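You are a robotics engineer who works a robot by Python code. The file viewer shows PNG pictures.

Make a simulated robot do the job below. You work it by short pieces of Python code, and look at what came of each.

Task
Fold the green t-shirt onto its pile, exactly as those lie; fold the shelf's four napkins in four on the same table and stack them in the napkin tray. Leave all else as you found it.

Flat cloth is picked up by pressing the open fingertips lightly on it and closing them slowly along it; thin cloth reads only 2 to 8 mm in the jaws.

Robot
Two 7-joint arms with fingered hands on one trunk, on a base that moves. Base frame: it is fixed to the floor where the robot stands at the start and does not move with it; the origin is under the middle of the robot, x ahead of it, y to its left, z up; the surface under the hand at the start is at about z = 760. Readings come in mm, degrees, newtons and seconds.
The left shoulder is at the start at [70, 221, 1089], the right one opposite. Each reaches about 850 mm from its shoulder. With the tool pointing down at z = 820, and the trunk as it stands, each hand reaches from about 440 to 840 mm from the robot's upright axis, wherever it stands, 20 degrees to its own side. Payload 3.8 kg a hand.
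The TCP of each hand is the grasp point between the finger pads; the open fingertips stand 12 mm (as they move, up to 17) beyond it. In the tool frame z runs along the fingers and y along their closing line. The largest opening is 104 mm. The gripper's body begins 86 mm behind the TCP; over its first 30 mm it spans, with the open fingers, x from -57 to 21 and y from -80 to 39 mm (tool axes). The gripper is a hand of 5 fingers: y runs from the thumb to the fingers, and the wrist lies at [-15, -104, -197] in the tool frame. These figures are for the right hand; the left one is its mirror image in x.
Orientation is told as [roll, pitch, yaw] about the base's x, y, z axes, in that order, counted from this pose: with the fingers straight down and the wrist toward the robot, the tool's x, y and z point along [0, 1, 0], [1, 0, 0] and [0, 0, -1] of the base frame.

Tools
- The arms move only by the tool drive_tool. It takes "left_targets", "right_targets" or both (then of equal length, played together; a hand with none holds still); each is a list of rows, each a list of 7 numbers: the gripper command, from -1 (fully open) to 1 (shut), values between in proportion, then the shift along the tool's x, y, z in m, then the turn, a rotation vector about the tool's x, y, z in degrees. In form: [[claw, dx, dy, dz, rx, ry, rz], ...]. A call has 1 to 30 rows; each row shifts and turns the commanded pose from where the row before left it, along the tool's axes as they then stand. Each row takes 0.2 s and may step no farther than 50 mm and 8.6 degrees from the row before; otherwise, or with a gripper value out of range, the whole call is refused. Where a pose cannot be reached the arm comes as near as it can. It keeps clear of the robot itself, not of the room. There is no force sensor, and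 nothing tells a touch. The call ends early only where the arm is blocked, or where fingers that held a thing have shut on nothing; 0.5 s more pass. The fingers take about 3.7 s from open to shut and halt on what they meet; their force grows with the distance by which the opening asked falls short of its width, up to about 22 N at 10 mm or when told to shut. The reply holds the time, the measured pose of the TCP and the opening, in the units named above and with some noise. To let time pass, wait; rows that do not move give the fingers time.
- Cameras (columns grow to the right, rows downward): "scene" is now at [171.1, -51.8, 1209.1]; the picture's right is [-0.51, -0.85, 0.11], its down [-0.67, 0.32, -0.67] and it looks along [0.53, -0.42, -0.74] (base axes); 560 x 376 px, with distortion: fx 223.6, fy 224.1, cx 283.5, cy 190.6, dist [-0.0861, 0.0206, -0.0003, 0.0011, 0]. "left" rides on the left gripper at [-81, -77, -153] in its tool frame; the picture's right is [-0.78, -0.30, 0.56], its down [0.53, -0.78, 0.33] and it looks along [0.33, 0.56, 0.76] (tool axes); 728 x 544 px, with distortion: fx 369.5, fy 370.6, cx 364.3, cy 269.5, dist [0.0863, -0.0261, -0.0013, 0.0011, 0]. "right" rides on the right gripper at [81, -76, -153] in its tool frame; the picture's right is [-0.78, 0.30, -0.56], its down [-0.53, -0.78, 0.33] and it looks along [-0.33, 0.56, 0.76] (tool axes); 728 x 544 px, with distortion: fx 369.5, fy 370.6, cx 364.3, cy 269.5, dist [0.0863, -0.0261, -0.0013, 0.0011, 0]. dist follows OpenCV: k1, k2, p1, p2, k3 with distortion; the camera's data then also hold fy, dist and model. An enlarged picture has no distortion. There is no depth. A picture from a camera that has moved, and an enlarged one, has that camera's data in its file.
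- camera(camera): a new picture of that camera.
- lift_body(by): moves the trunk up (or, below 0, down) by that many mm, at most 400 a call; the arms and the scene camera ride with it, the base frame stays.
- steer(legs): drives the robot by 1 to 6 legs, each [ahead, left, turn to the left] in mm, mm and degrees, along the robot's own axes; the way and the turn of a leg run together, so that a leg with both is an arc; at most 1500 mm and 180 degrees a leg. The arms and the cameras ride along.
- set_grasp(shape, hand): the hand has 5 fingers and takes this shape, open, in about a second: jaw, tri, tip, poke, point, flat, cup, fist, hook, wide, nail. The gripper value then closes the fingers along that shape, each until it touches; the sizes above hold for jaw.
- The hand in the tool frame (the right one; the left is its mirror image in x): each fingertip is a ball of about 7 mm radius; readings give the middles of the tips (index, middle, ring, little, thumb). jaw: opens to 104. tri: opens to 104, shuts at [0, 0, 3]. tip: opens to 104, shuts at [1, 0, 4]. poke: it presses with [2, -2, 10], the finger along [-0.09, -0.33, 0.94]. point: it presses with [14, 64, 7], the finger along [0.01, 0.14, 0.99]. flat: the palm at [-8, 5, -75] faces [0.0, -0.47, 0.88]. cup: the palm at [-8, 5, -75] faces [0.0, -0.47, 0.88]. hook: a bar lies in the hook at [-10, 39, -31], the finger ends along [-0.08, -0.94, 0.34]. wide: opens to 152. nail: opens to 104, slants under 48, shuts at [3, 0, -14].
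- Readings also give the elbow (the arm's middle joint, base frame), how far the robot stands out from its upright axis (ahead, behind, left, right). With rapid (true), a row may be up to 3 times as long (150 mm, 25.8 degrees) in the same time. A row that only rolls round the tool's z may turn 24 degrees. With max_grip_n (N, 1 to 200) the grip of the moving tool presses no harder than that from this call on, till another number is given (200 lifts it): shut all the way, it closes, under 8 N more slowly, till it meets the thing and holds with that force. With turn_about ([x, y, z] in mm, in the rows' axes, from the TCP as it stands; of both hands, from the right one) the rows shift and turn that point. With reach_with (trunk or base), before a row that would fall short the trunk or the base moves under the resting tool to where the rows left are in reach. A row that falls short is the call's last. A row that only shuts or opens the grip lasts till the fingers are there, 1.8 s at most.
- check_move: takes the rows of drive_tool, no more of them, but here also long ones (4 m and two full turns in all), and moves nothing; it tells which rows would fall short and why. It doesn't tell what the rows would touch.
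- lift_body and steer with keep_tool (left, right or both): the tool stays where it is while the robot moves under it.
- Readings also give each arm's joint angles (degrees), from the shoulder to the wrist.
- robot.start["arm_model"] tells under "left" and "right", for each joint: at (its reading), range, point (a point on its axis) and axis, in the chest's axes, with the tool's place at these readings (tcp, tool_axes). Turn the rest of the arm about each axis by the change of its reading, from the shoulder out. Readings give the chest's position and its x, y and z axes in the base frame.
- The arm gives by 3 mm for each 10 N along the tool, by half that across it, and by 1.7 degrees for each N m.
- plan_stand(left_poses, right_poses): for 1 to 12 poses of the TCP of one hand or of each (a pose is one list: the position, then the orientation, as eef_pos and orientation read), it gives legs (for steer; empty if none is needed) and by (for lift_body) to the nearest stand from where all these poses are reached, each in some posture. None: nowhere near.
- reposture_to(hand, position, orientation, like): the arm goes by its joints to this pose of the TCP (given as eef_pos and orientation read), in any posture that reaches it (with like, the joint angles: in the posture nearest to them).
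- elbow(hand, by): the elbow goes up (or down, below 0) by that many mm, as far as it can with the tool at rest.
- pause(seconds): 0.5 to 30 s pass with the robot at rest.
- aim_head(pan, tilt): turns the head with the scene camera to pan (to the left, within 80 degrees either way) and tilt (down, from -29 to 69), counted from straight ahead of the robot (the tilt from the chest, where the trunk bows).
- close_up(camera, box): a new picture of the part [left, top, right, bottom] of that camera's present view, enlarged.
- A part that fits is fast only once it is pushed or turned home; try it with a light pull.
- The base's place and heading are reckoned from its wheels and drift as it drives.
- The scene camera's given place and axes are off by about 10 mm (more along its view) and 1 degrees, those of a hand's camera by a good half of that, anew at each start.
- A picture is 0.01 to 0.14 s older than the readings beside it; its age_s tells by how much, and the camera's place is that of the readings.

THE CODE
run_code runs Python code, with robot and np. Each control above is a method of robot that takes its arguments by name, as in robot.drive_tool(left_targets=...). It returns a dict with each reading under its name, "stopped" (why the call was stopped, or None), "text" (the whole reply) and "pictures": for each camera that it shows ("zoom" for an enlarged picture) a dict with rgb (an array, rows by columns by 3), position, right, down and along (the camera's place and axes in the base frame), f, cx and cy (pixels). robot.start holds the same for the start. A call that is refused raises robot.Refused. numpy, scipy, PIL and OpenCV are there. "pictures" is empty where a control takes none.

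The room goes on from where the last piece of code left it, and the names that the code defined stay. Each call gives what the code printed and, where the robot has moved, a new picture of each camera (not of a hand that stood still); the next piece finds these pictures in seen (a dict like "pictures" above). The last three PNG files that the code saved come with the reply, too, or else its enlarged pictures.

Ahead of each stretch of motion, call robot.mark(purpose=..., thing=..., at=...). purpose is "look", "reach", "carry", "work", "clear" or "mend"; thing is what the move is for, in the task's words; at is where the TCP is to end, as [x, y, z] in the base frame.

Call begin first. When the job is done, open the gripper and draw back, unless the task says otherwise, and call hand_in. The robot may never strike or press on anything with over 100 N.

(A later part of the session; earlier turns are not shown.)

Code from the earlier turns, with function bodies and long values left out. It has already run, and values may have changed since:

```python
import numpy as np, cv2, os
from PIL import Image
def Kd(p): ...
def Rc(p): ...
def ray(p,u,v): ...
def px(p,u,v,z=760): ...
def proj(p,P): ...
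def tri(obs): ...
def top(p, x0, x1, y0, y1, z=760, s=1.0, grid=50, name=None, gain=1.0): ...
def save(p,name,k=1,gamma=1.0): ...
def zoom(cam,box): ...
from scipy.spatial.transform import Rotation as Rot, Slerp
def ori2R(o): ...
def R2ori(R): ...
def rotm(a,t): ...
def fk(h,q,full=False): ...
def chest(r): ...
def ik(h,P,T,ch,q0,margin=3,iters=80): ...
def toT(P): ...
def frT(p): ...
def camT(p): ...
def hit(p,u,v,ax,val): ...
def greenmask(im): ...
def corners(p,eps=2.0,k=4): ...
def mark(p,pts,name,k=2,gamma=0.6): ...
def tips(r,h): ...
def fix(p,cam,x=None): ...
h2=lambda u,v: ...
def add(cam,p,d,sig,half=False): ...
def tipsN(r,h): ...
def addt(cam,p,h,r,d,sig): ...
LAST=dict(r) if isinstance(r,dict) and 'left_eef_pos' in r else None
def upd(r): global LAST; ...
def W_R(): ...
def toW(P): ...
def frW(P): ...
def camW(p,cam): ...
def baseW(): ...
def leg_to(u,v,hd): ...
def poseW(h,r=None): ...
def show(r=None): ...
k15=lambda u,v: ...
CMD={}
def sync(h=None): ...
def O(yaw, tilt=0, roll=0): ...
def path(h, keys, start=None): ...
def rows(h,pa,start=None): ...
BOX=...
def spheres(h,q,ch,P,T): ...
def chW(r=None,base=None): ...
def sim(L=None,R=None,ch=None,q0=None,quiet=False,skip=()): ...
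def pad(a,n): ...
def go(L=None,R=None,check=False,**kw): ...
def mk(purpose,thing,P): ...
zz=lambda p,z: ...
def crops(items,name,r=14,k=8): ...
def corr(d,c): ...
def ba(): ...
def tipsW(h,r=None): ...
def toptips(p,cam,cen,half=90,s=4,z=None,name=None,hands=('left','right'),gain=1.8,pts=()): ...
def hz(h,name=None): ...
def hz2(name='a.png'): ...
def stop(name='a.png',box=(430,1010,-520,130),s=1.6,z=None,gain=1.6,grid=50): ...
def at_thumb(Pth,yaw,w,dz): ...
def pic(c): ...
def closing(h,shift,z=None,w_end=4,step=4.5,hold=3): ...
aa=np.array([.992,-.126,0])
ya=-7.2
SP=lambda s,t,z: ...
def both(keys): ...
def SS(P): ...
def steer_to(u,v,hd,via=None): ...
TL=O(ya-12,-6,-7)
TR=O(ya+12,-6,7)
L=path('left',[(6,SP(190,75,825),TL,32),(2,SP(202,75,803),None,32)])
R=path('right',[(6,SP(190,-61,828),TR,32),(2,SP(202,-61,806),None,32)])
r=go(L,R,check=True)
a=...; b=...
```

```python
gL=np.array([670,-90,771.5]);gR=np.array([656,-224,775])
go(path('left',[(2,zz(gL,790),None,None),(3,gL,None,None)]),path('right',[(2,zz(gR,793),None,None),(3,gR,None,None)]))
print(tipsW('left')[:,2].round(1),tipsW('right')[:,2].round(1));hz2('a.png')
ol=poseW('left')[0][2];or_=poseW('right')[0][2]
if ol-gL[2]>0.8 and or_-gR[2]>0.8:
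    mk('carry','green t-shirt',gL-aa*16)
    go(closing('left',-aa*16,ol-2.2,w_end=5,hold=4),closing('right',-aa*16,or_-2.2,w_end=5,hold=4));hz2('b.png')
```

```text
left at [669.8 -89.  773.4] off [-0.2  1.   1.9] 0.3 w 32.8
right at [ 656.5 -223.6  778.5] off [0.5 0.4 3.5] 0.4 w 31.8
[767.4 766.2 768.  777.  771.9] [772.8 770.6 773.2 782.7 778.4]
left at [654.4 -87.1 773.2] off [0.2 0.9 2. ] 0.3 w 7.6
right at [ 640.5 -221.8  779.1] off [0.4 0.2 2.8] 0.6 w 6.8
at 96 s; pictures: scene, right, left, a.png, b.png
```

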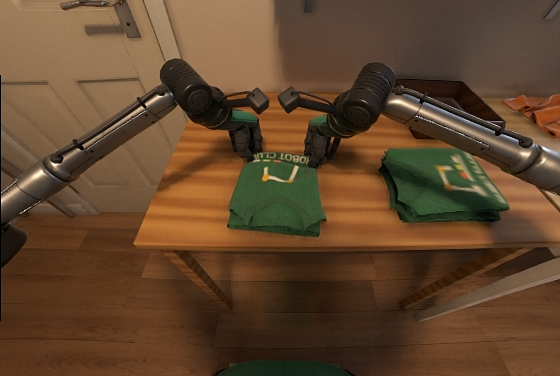

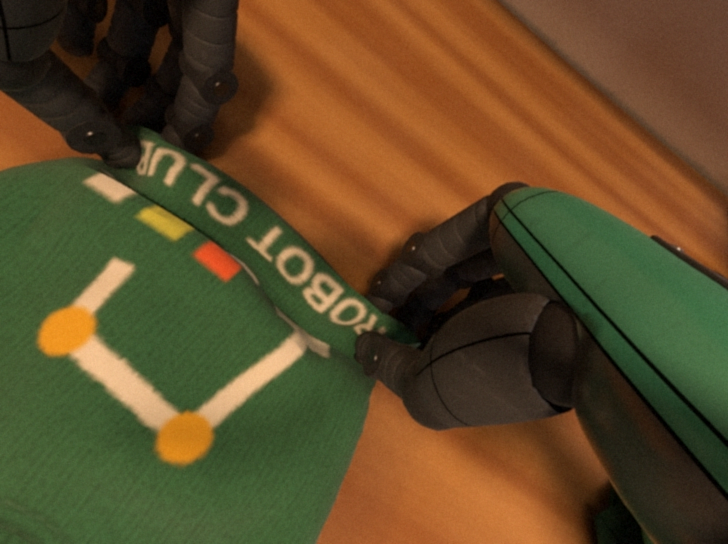

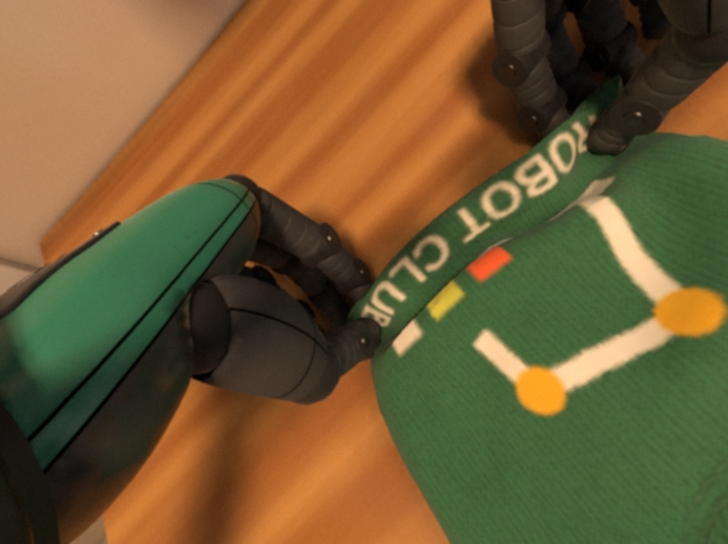

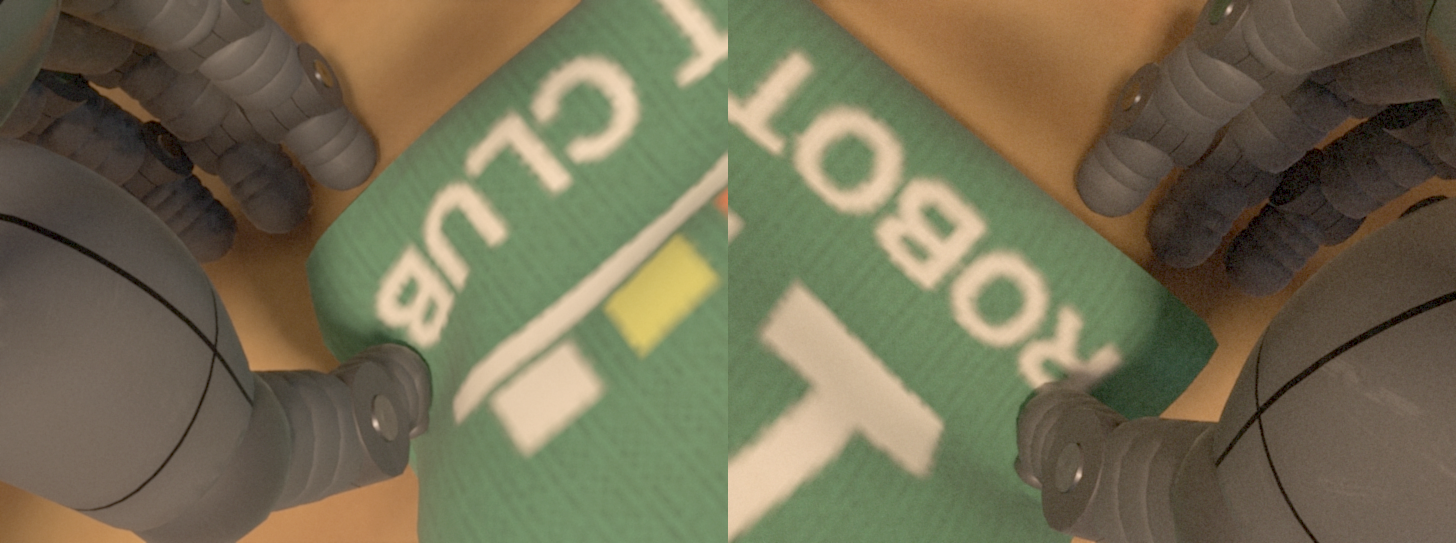

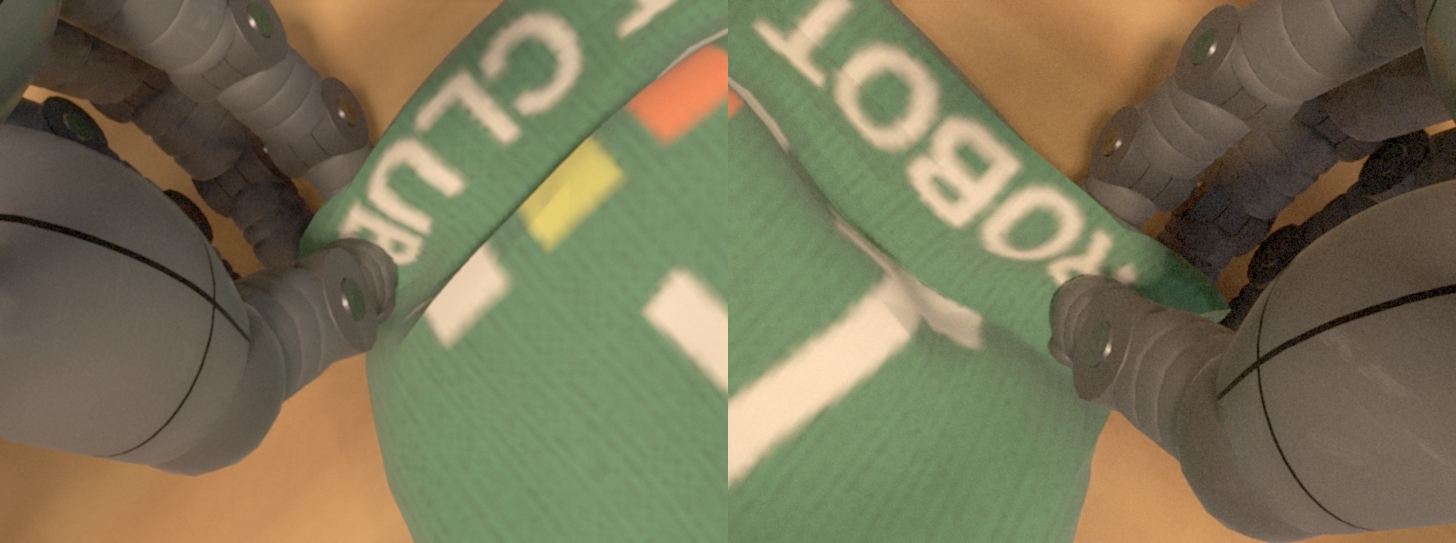

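```python
def chest_at(base,lift):
    # lift: trunk height against the start
    z=np.interp(lift,[-60,0,100,283],[1029.5,1097.3,1200,1383]);x=np.interp(lift,[-60,0,100,283],[58,30.8,0,0]);p=np.interp(lift,[-60,0,100,283],[17.6,12,4,0])
    Rz=Rot.from_euler('z',base[2],degrees=True).as_matrix()
    return Rz@[x,0,z]+[base[0],base[1],0],Rz@Rot.from_euler('y',p,degrees=True).as_matrix()
def pair(c,yaw,tilt,half=68,toe=12,roll=7,dzr=3.5):
    b=np.array([-np.sin(np.radians(yaw)),np.cos(np.radians(yaw)),0]);c=np.array(c,float)
    return (c+b*half,O(yaw-toe,tilt,-roll)),(c-b*half+[0,0,dzr],O(yaw+toe,tilt,roll))
def score(base,lift,poses,q0=None):
    ch=chest_at(base,lift);q={h:np.array((q0 or {}).get(h,LAST[h+'_joint angles']),float) for h in ('left','right')};out=[]
    for ps in poses:
        for h,pt in zip(('left','right'),ps):
            if pt is None: continue
            q[h],e=ik(h,pt[0],pt[1],ch,q[h],margin=8,iters=50)
            _,_,pts,_=fk(h,q[h],True);out.append((round(e),int(q[h][3]),int(pts[5][0])))
    return out
poses=[pair([586,-385,1015],-88,20),pair([587,-500,930],-88,12),pair([588,-574,808],-88,0)]
for hd in (-35,-45,-55):
    for u in (70,130):
        for v in (-120,-190,-260):
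            print(hd,u,v,score((u,v,hd),0,poses))
```

```text
-35 70 -120 [(0, 73, 538), (0, 96, 318), (0, 39, 625), (0, 99, 413), (44, 10, 646), (0, 88, 503)]
-35 70 -190 [(0, 82, 498), (0, 90, 278), (0, 62, 586), (0, 99, 373), (12, 12, 655), (0, 93, 464)]
-35 70 -260 [(0, 88, 459), (19, 88, 238), (0, 76, 547), (0, 96, 334), (0, 49, 625), (0, 94, 424)]
-35 130 -120 [(0, 89, 490), (0, 110, 270), (0, 63, 577), (0, 114, 365), (14, 10, 623), (0, 103, 455)]
-35 130 -190 [(0, 98, 450), (0, 105, 231), (0, 80, 538), (0, 113, 325), (0, 48, 616), (0, 108, 416)]
-35 130 -260 [(0, 104, 411), (4, 97, 191), (0, 92, 499), (0, 110, 286), (0, 70, 577), (0, 109, 376)]
-45 70 -120 [(0, 84, 480), (0, 86, 292), (0, 60, 586), (0, 88, 404), (13, 10, 657), (0, 75, 508)]
-45 70 -190 [(0, 92, 432), (14, 86, 244), (0, 76, 538), (0, 88, 356), (0, 46, 631), (0, 81, 460)]
-45 70 -260 [(0, 96, 383), (50, 92, 201), (0, 87, 489), (0, 86, 308), (0, 67, 583), (0, 83, 411)]
-45 130 -120 [(0, 99, 439), (0, 102, 251), (0, 78, 545), (0, 104, 363), (0, 40, 638), (0, 93, 467)]
-45 130 -190 [(0, 106, 391), (0, 97, 203), (0, 91, 496), (0, 105, 315), (0, 66, 589), (0, 98, 418)]
-45 130 -260 [(0, 111, 342), (30, 99, 159), (0, 102, 448), (0, 102, 266), (0, 83, 541), (0, 100, 370)]
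-55 70 -120 [(0, 93, 407), (17, 84, 257), (0, 74, 528), (0, 76, 383), (0, 38, 634), (0, 61, 498)]
-55 70 -190 [(0, 98, 351), (49, 92, 208), (0, 86, 472), (0, 78, 327), (0, 63, 578), (0, 68, 442)]
-55 70 -260 [(0, 101, 295), (86, 99, 167), (0, 95, 416), (23, 86, 271), (0, 79, 522), (0, 72, 385)]
-55 130 -120 [(0, 107, 373), (0, 95, 223), (0, 89, 495), (0, 94, 349), (0, 60, 601), (0, 81, 464)]
-55 130 -190 [(0, 113, 317), (21, 97, 172), (0, 101, 439), (0, 96, 293), (0, 79, 545), (0, 87, 408)]
-55 130 -260 [(0, 116, 261), (59, 103, 131), (0, 109, 382), (0, 94, 237), (0, 93, 488), (0, 91, 352)]
at 96 s; pictures: none, as the robot has not moved
```

```python
mk('carry','green t-shirt',[586,-385,1015])
upd(robot.lift_body(by=60));sync();show()
B1=np.array([90,-190,-35.]);b=baseW()
def pre(P,B1=B1):
    # where a world point of stand B1 lies while the base is still here
    b=baseW();d=Rot.from_euler('z',b[2]-B1[2],degrees=True).apply(np.array(P,float)-[B1[0],B1[1],0]);return d+[b[0],b[1],0]
def pairs(keys,**kw):
    ps=[pair(c,y,t,**kw) for n,c,y,t in keys]
    return path('left',[(k[0],p[0][0],p[0][1],None) for k,p in zip(keys,ps)]),path('right',[(k[0],p[1][0],p[1][1],None) for k,p in zip(keys,ps)])
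hc=pre([586,-383,1015]);print(hc)
L,R=pairs([(4,[605,-150,925],-7,8),(3,[585,-135,995],-14,18),(7,hc,-88+35,20)])
sim(L,R);r=go(L,R,check=True)
if r['text'].startswith('every row'): go(L,R);show()
```

```text
left [654.4 -87.8 829.7] [ -7.    5.9 -19.5] w 5.0 q [62, 26, -44, 90, 46, -80, 25]
right [ 641. -222.  835.] [7.1 6.2 4.8] w 5.6 q [64, 27, -50, 96, 39, -84, 46]
base [  49.2 -158.3   -0.2] chest [  80. -159. 1098.] pitch 12.1 travel [-173.0, 283.0] t 97.4
[ 566.61746351  -33.7492504  1015.        ]
ik {'left': (np.float64(0.0), 13), 'right': (np.float64(0.3), 8)} near {'arms': (-7, 0, 'hand10', 'hand10')} {'left': [66, 40, -21, 89, 96, -86, -31], 'right': [134, -7, -100, 95, 77, -112, 134]}
every row is in reach
left fingertips at the last pose, as now bent (base frame): [[589.0, -195.0, 1018.0], [605.0, -191.0, 1016.0], [620.0, -183.0, 1016.0], [637.0, -179.0, 1026.0], [592.0, -177.0, 1015.0]]
right fingertips at the last pose, as now bent (base frame): [[476.0, -235.0, 1021.0], [461.0, -243.0, 1019.0], [444.0, -244.0, 1019.0], [429.0, -253.0, 1029.0], [464.0, -221.0, 1018.0]]
left at [ 620.2    6.4 1016.4] off [-0.7 -0.7  1.4] 0.4 w 4.8
right at [ 511.3  -76.  1020.2] off [-1.  -1.3  1.7] 0.5 w 5.2
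left [ 620.2    6.4 1016.4] [ -7.  -19.6 -64.8] w 4.8 q [66, 39, -20, 89, 95, -86, -31]
right [ 511.3  -76.  1020.2] [  7.5 -19.8 -41.3] w 5.2 q [130, -6, -98, 96, 73, -115, 134]
base [  49.2 -158.3   -0.2] chest [  79. -160. 1098.] pitch 12.0 travel [-173.0, 283.0] t 101.1
at 101 s; pictures: scene, right, left
```

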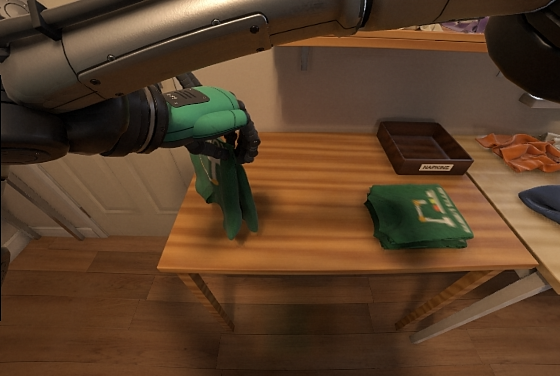

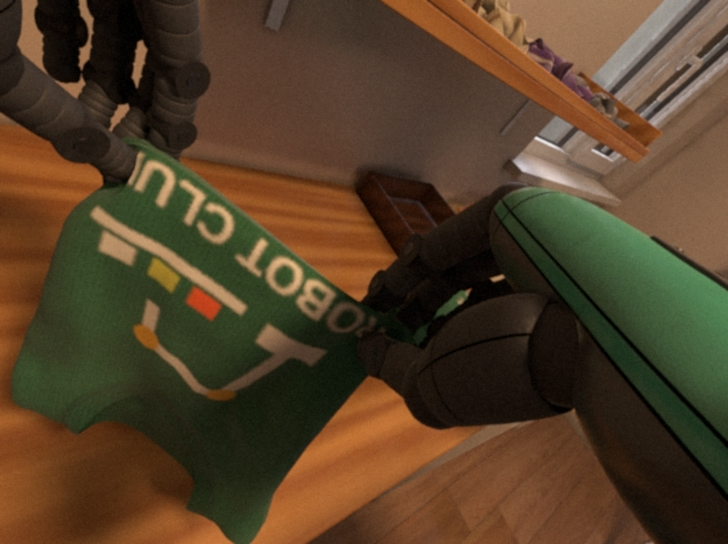

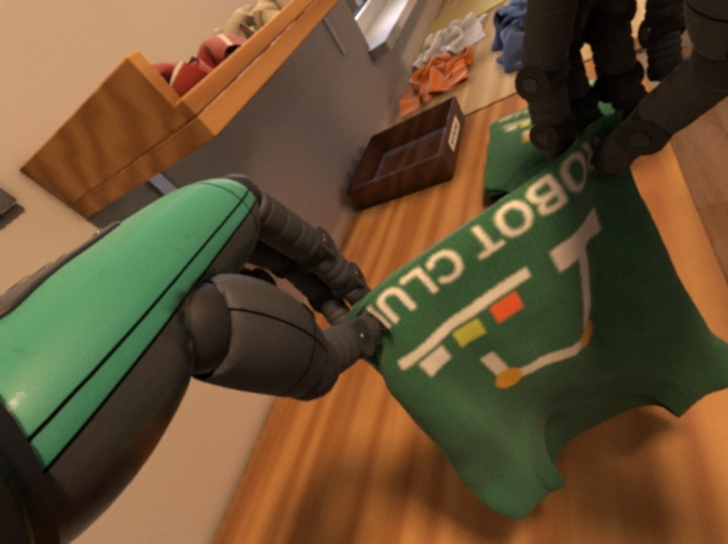

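```python
z=zoom('scene',[150,120,310,260]);save(z,'a.png',2,0.6);cs=camW(z,'scene')
cl=camW(pic('left'),'left');cr=camW(pic('right'),'right')
for nm,a,b in (('neckL',(563,486),(79,433)),('neckR',(679,416),(187,508)),('cornL',(517,518),(14,400))):
    print(nm,tri([(cl,*a),(cr,*b)]))
def steer_clear(legs,n=12):
    b=baseW();b0=b.copy();res={}
    S=[s for h in ('left','right') for s in spheres(h,LAST[h+'_joint angles'],chW(),*poseW(h))]
    for (u,v,hd) in legs:
        th=np.radians(hd-b[2]);d=np.array([u-b[0],v-b[1]])
        for f in np.linspace(0,1,n):
            if abs(th)>1e-3:
                a=(f-1)*th/2;dd=np.array([[np.cos(a),-np.sin(a)],[np.sin(a),np.cos(a)]])@d*np.sin(f*th/2)/np.sin(th/2)
            else: dd=d*f
            Rz=Rot.from_euler('z',b[2]+np.degrees(th)*f-b0[2],degrees=True).as_matrix()
            for p,r_,nm in S:
                q=Rz@(p-[b0[0],b0[1],0])+[b[0]+dd[0],b[1]+dd[1],0]
                for k,(lo,hi) in BOX.items():
                    dist=np.linalg.norm(q-np.clip(q,lo,hi))-r_
                    if dist<res.get(k,(1e9,))[0]: res[k]=(round(dist),nm,round(f,2))
        b=np.array([u,v,hd],float)
    print({k:v for k,v in res.items() if v[0]<60})
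steer_clear([B1]);steer_clear([[50,-175,-28],B1])
```

```text
neckL (array([573.5,  15.6, 839.9]), [2.2, 2.2])
neckR (array([506.3, -33. , 841.2]), [1.9, 1.9])
cornL (array([595.1,  43.3, 861.3]), [1.3, 1.3])
{'shelf': (-22, 'wrist', np.float64(1.0)), 'sideL': (-24, 'wrist', np.float64(0.82))}
{'shelf': (-22, 'wrist', np.float64(1.0)), 'sideL': (-1, 'wrist', np.float64(0.36))}
at 103 s; pictures: a.png
```

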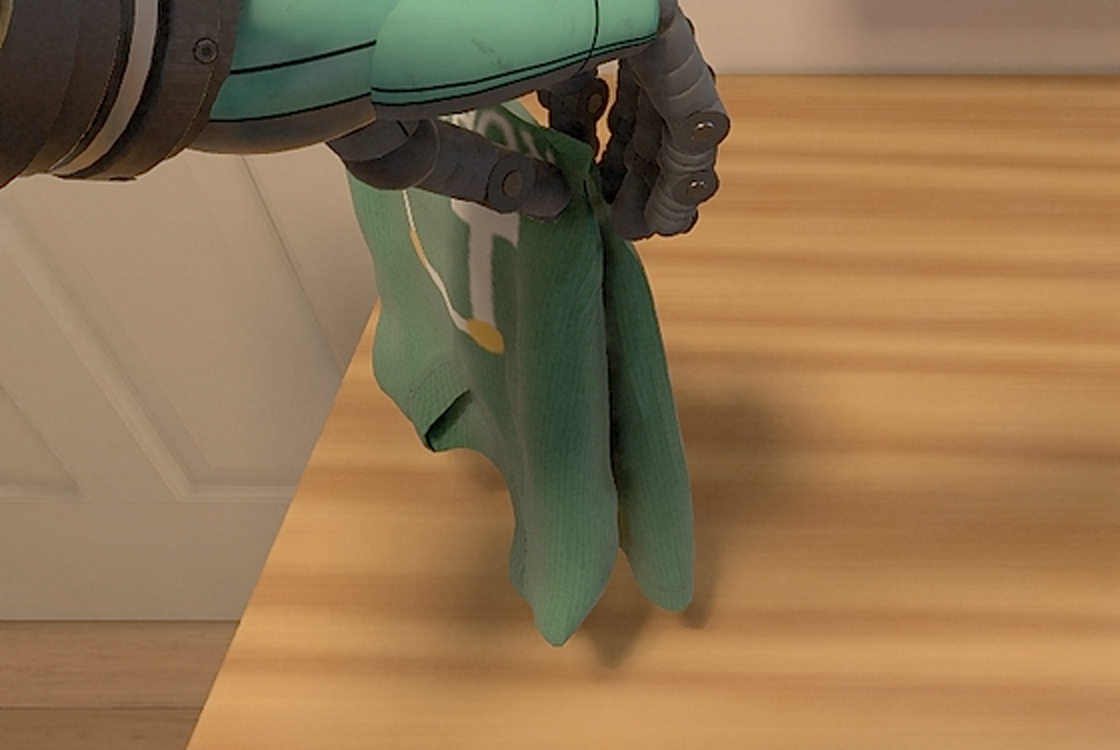

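```python
def pair(c,yaw,tilt,half=68,toe=12,roll=7,dzr=3.5,tw=0):
    b=np.array([-np.sin(np.radians(yaw)),np.cos(np.radians(yaw)),0]);c=np.array(c,float)
    return (c+b*half,O(yaw-toe+tw,tilt,-roll)),(c-b*half+[0,0,dzr],O(yaw+toe+tw,tilt,roll))
def pairs(keys,start=None,**kw):
    ps=[pair(k[1],k[2],k[3],tw=k[4] if len(k)>4 else 0,**kw) for k in keys]
    return path('left',[(k[0],p[0][0],p[0][1],None) for k,p in zip(keys,ps)],start=start and start[0]),path('right',[(k[0],p[1][0],p[1][1],None) for k,p in zip(keys,ps)],start=start and start[1])
for tw in (15,25):
  for tilt in (20,32):
    for B in ([80,-190,-35],[80,-220,-28]):
        p0=pair([584,-345,995],-88,tilt,tw=tw);s=[[p0[0][0],p0[0][1],0],[p0[1][0],p0[1][1],0]]
        L,R=pairs([(3,[585,-400,968],-88,tilt,tw),(5,[587,-510,895],-88,20,tw),(5,[588,-574,808],-88,5,8)],start=s)
        print(tw,tilt,B,end=' ');sim([s[0]]*2+L,[s[1]]*2+R,ch=chest_at(B,0),skip=('pile','table'))
```

```text
15 20 [80, -190, -35] ik {'left': (np.float64(0.2), 1), 'right': (np.float64(0.0), 14)} near {('left', 'shelf'): (9, 5, 'wrist'), ('left', 'sideL'): (17, 1, 'wrist'), 'arms': (5, 14, 'hand10', 'hand10')} {'left': [76, 7, -42, 41, 72, -66, -40], 'right': [115, 22, -120, 100, 55, -76, 124]}
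15 20 [80, -220, -28] ik {'left': (np.float64(0.1), 13), 'right': (np.float64(0.0), 14)} near {('left', 'shelf'): (10, 5, 'wrist'), ('left', 'sideL'): (17, 0, 'wrist'), 'arms': (5, 14, 'hand10', 'hand10')} {'left': [79, 0, -44, 35, 73, -66, -45], 'right': [117, 28, -122, 108, 55, -81, 131]}
15 32 [80, -190, -35] ik {'left': (np.float64(0.2), 14), 'right': (np.float64(0.0), 14)} near {('left', 'shelf'): (14, 0, 'wrist'), ('left', 'sideL'): (14, 0, 'wrist'), 'arms': (5, 14, 'hand10', 'hand10')} {'left': [76, 7, -42, 41, 72, -66, -40], 'right': [117, 21, -123, 100, 57, -74, 126]}
15 32 [80, -220, -28] ik {'left': (np.float64(0.1), 13), 'right': (np.float64(0.1), 1)} near {('left', 'shelf'): (15, 1, 'wrist'), ('left', 'sideL'): (15, 1, 'wrist'), 'arms': (5, 14, 'hand10', 'hand10')} {'left': [79, 0, -44, 35, 73, -66, -44], 'right': [122, 25, -128, 108, 58, -76, 134]}
25 20 [80, -190, -35] ik {'left': (np.float64(0.3), 14), 'right': (np.float64(0.3), 0)} near {('left', 'shelf'): (31, 1, 'hand3'), 'arms': (5, 14, 'hand10', 'hand10')} {'left': [76, 7, -42, 42, 72, -66, -40], 'right': [114, 22, -119, 100, 54, -77, 124]}
25 20 [80, -220, -28] ik {'left': (np.float64(0.1), 13), 'right': (np.float64(0.1), 0)} near {('left', 'shelf'): (31, 1, 'hand3'), 'arms': (5, 14, 'hand10', 'hand10')} {'left': [79, 0, -44, 35, 74, -66, -44], 'right': [116, 28, -121, 108, 54, -81, 130]}
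25 32 [80, -190, -35] ik {'left': (np.float64(0.3), 14), 'right': (np.float64(0.0), 14)} near {'arms': (5, 14, 'hand10', 'hand10')} {'left': [76, 7, -42, 42, 72, -66, -40], 'right': [117, 20, -123, 100, 57, -74, 126]}
25 32 [80, -220, -28] ik {'left': (np.float64(0.1), 13), 'right': (np.float64(0.3), 0)} near {'arms': (5, 14, 'hand10', 'hand10')} {'left': [79, 0, -44, 35, 73, -66, -45], 'right': [119, 27, -124, 108, 56, -79, 132]}
at 103 s; pictures: none, as the robot has not moved
```

```python
B1=np.array([80,-220,-28.]);hc=pre([582,-325,995],B1);print(hc)
L,R=pairs([(5,hc,-88+28,28,25)])
sim(L,R);r=go(L,R,check=True)
if r['text'].startswith('every row'):
    go(L,R);steer_clear([B1])
```

```text
[542.20998401 -17.09629156 995.        ]
ik {'left': (np.float64(0.0), 4), 'right': (np.float64(0.0), 4)} near {'arms': (21, 0, 'hand10', 'hand10')} {'left': [43, 48, -8, 110, 88, -66, -17], 'right': [135, -7, -102, 109, 65, -107, 134]}
every row is in reach
left fingertips at the last pose, as now bent (base frame): [[579.0, -180.0, 1000.0], [591.0, -171.0, 997.0], [604.0, -159.0, 997.0], [618.0, -149.0, 1007.0], [574.0, -164.0, 995.0]]
right fingertips at the last pose, as now bent (base frame): [[460.0, -197.0, 1003.0], [447.0, -212.0, 1001.0], [431.0, -219.0, 999.0], [418.0, -230.0, 1009.0], [443.0, -192.0, 998.0]]
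left at [600.4  16.8 996.6] off [-0.7 -0.1  1.6] 0.3 w 4.0
right at [ 481.8  -51.2 1000.3] off [-1.5 -0.1  1.8] 0.5 w 5.0
{'shelf': (36, 'hand3', np.float64(0.91)), 'sideL': (44, 'hand3', np.float64(0.64))}
at 104 s; pictures: scene, right, left
```

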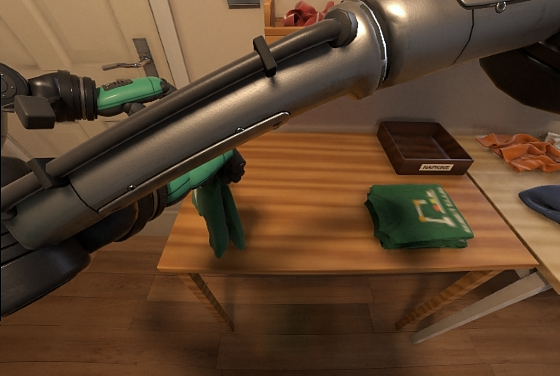

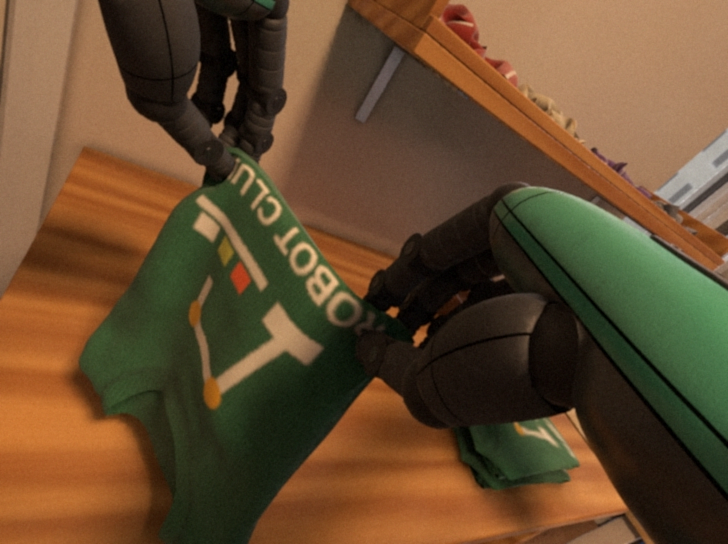

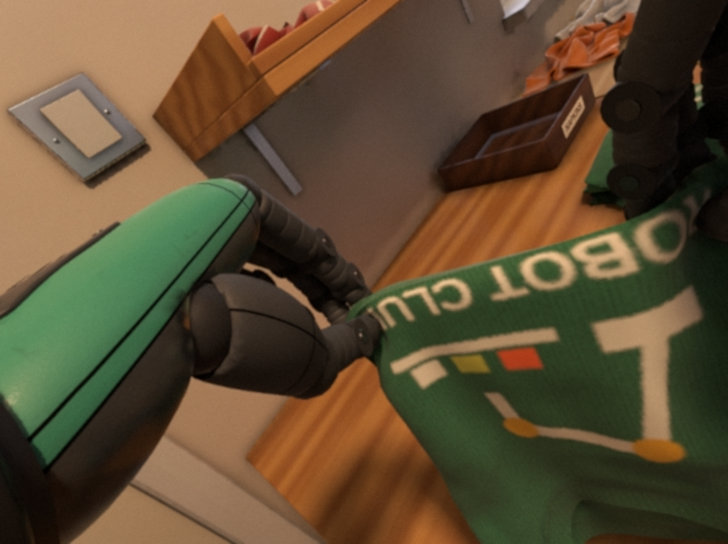

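```python
steer_to(*B1);show()
z=zoom('scene',[140,120,440,320]);save(z,'a.png',2,0.6)
top(camW(z,'scene'),440,1000,-760,-200,z=791,s=1.6,name='b.png',gain=1.6)
top(camW(pic('right'),'right'),440,760,-660,-300,z=791,s=2.5,name='c.png',gain=1.6,grid=20)
```

```text
base [  79.7 -217.7  -28.9] {'left': [-0.3, -2.4, 1.8], 'right': [-0.9, -1.8, 1.3]}
left [ 647.5 -331.4  996.8] [ -6.8 -27.9 -75.9] w 2.4 q [43, 47, -8, 111, 87, -67, -16]
right [ 511.  -333.9  999.8] [  7.3 -27.8 -51.9] w 5.0 q [129, -6, -99, 109, 61, -112, 131]
base [  79.7 -217.7  -28.9] chest [ 106. -234. 1097.] pitch 12.1 travel [-173.0, 283.0] t 107.7
at 109 s; pictures: scene, right, left, a.png, b.png, c.png
```

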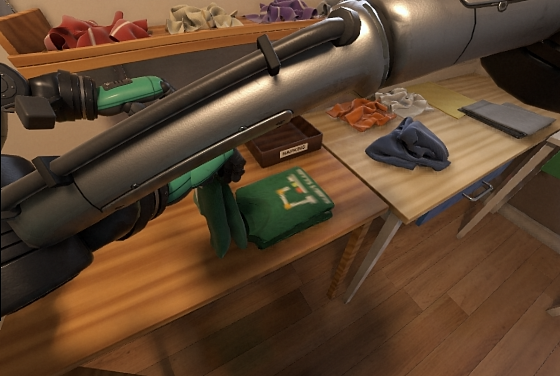

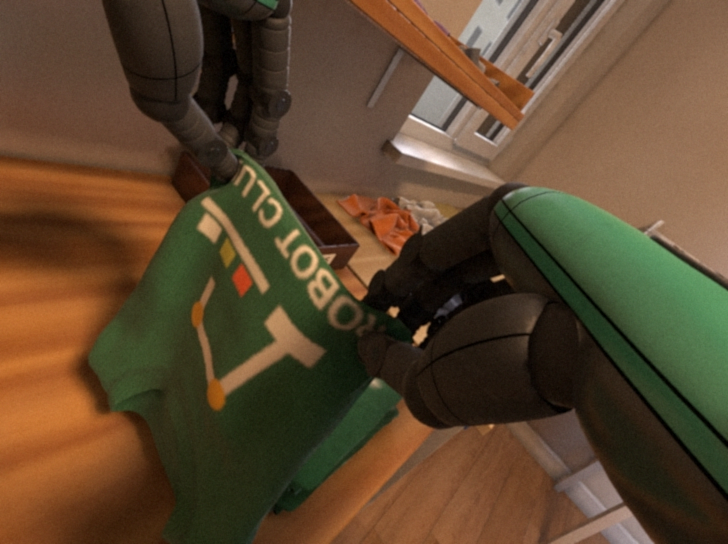

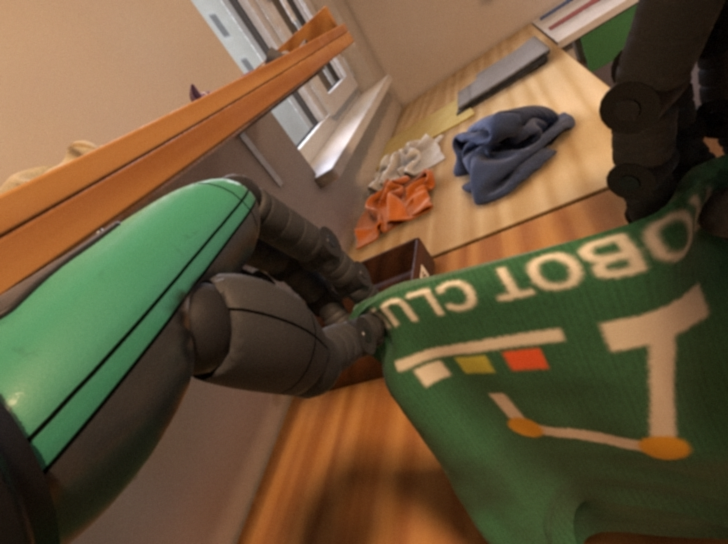

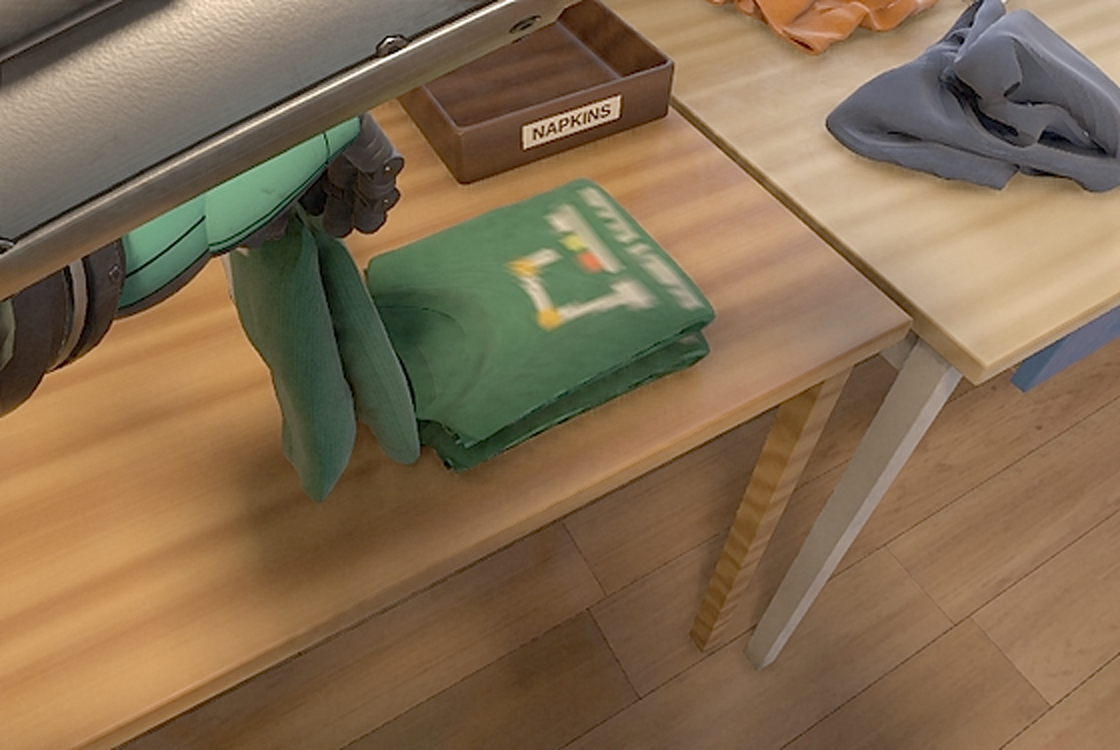

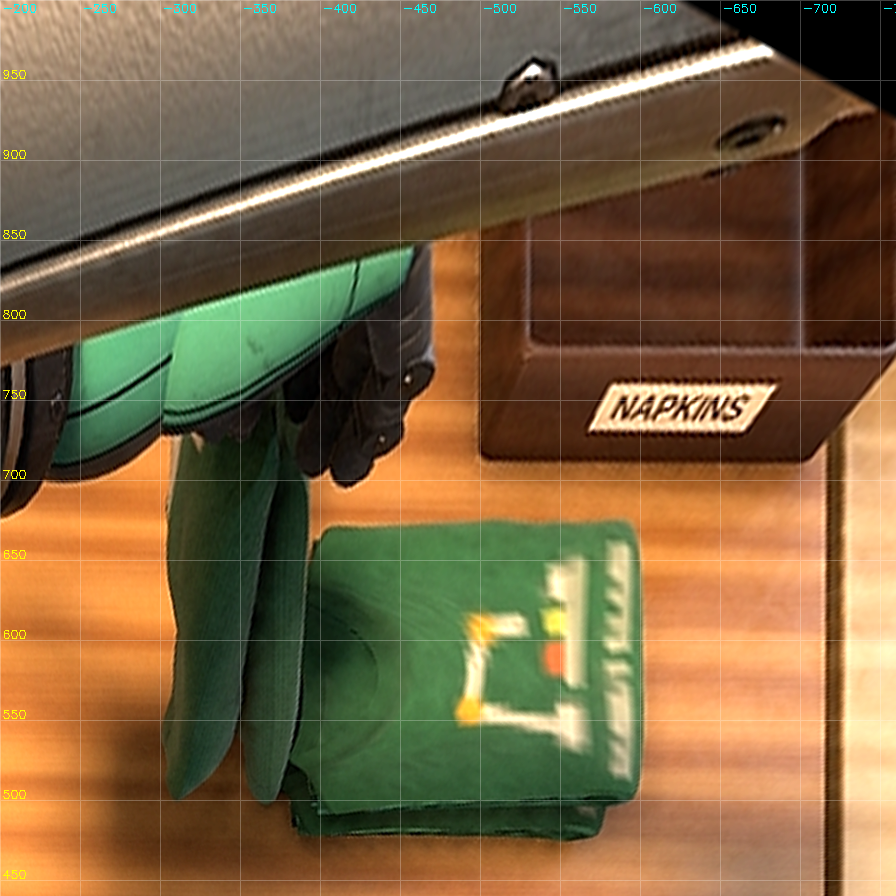

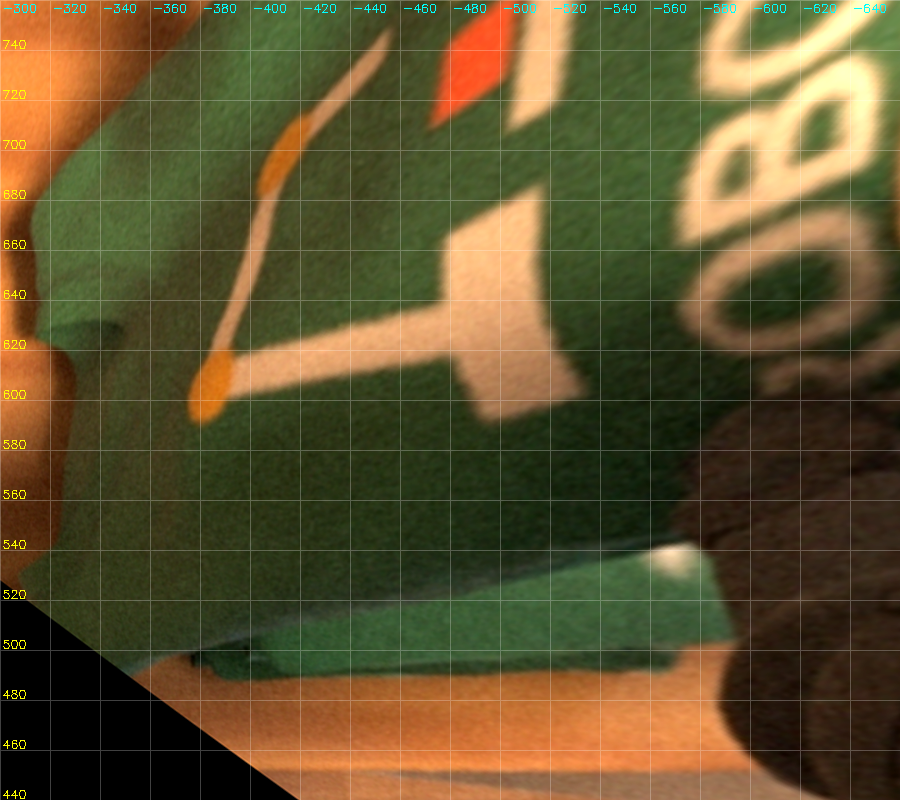

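```python
sync()
L,R=pairs([(3,[582,-350,966],-88,28,25),(3,[583,-405,950],-88,26,25),(4,[584,-485,912],-88,20,22)])
sim(L,R,skip=('pile',));mk('carry','green t-shirt',[586,-574,812]);go(L,R)
z=zoom('scene',[170,130,370,290]);save(z,'a.png',2,0.6);print(toW(LAST['right_elbow']).round(),toW(LAST['left_elbow']).round())
```

```text
ik {'left': (np.float64(0.2), 2), 'right': (np.float64(0.2), 0)} near {'arms': (29, 9, 'hand10', 'hand10')} {'left': [59, 27, -32, 90, 69, -64, -15], 'right': [125, 19, -114, 120, 50, -94, 129]}
left at [ 652.  -483.1  912.5] off [ 0.  -0.4  0.5] 0.2 w 1.8
right at [ 515.8 -487.6  915.4] off [-0.3 -0.2 -0.1] 0.1 w 5.0
[ 231. -642. 1181.] [492. -61. 926.]
at 112 s; pictures: scene, right, left, a.png
```

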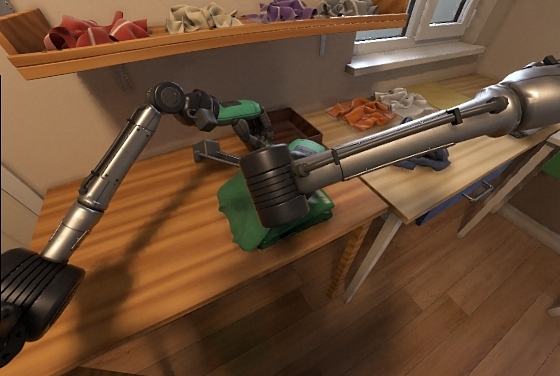

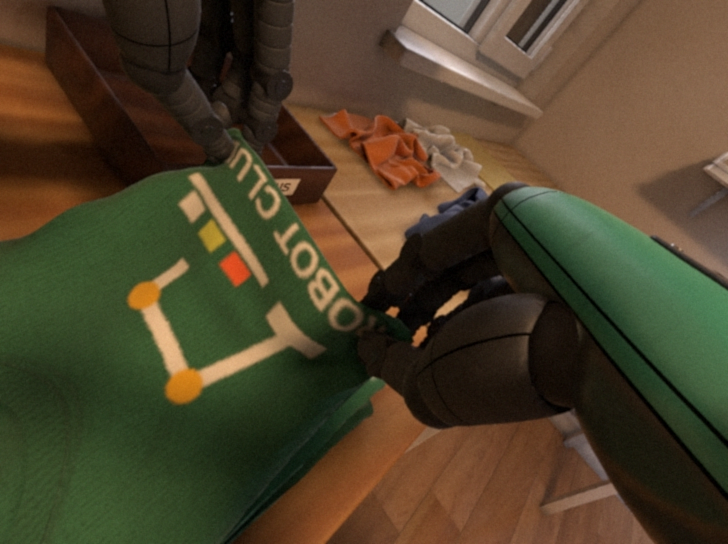

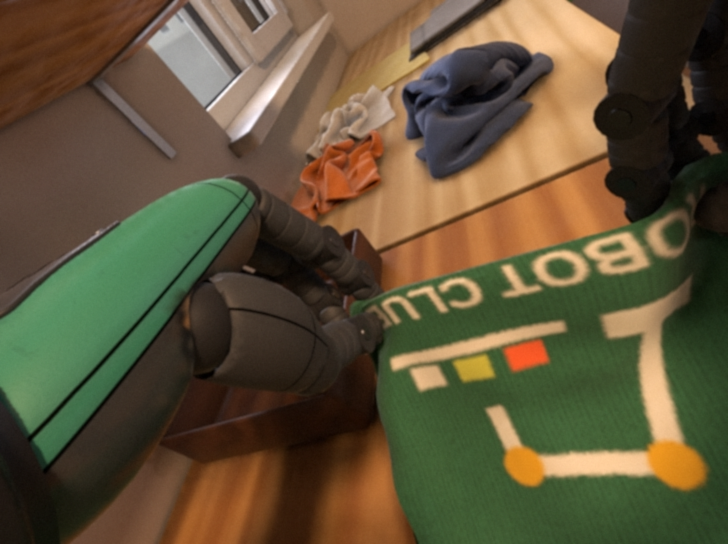

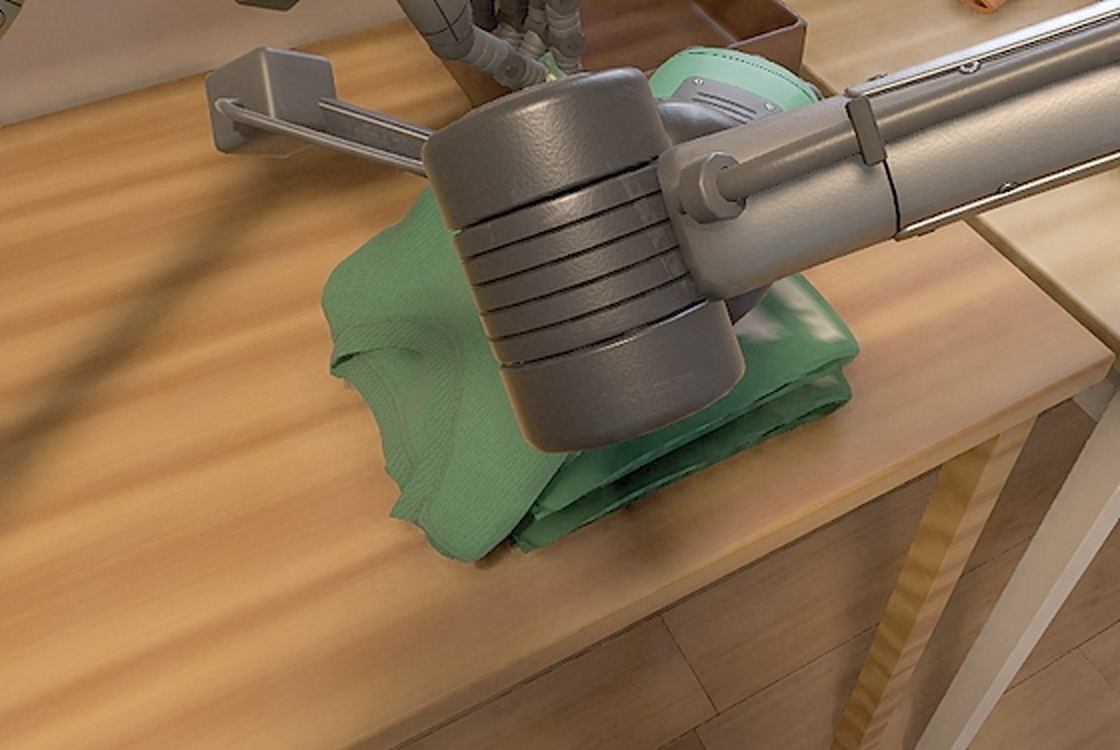

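```python
L,R=pairs([(4,[585,-545,860],-88,14,16),(4,[586,-576,814],-88,8,10)])
sim(L,R,skip=('pile',));go(L,R)
z=zoom('scene',[190,130,370,280]);save(z,'a.png',2,0.6);top(camW(z,'scene'),440,760,-660,-300,z=805,s=2.5,name='b.png',gain=1.6,grid=20);hz2('c.png')
```

```text
ik {'left': (np.float64(0.1), 7), 'right': (np.float64(0.3), 6)} near {'arms': (9, 7, 'hand10', 'hand10')} {'left': [74, 4, -42, 45, 71, -65, -40], 'right': [114, 29, -118, 109, 49, -84, 128]}
left at [ 653.1 -572.   818.5] off [-0.8  1.6  4.5] 0.3 w 0.8
right at [ 517.8 -576.1  822.6] off [-0.2  2.3  5.1] 0.3 w 5.0
at 116 s; pictures: scene, right, left, a.png, b.png, c.png
```

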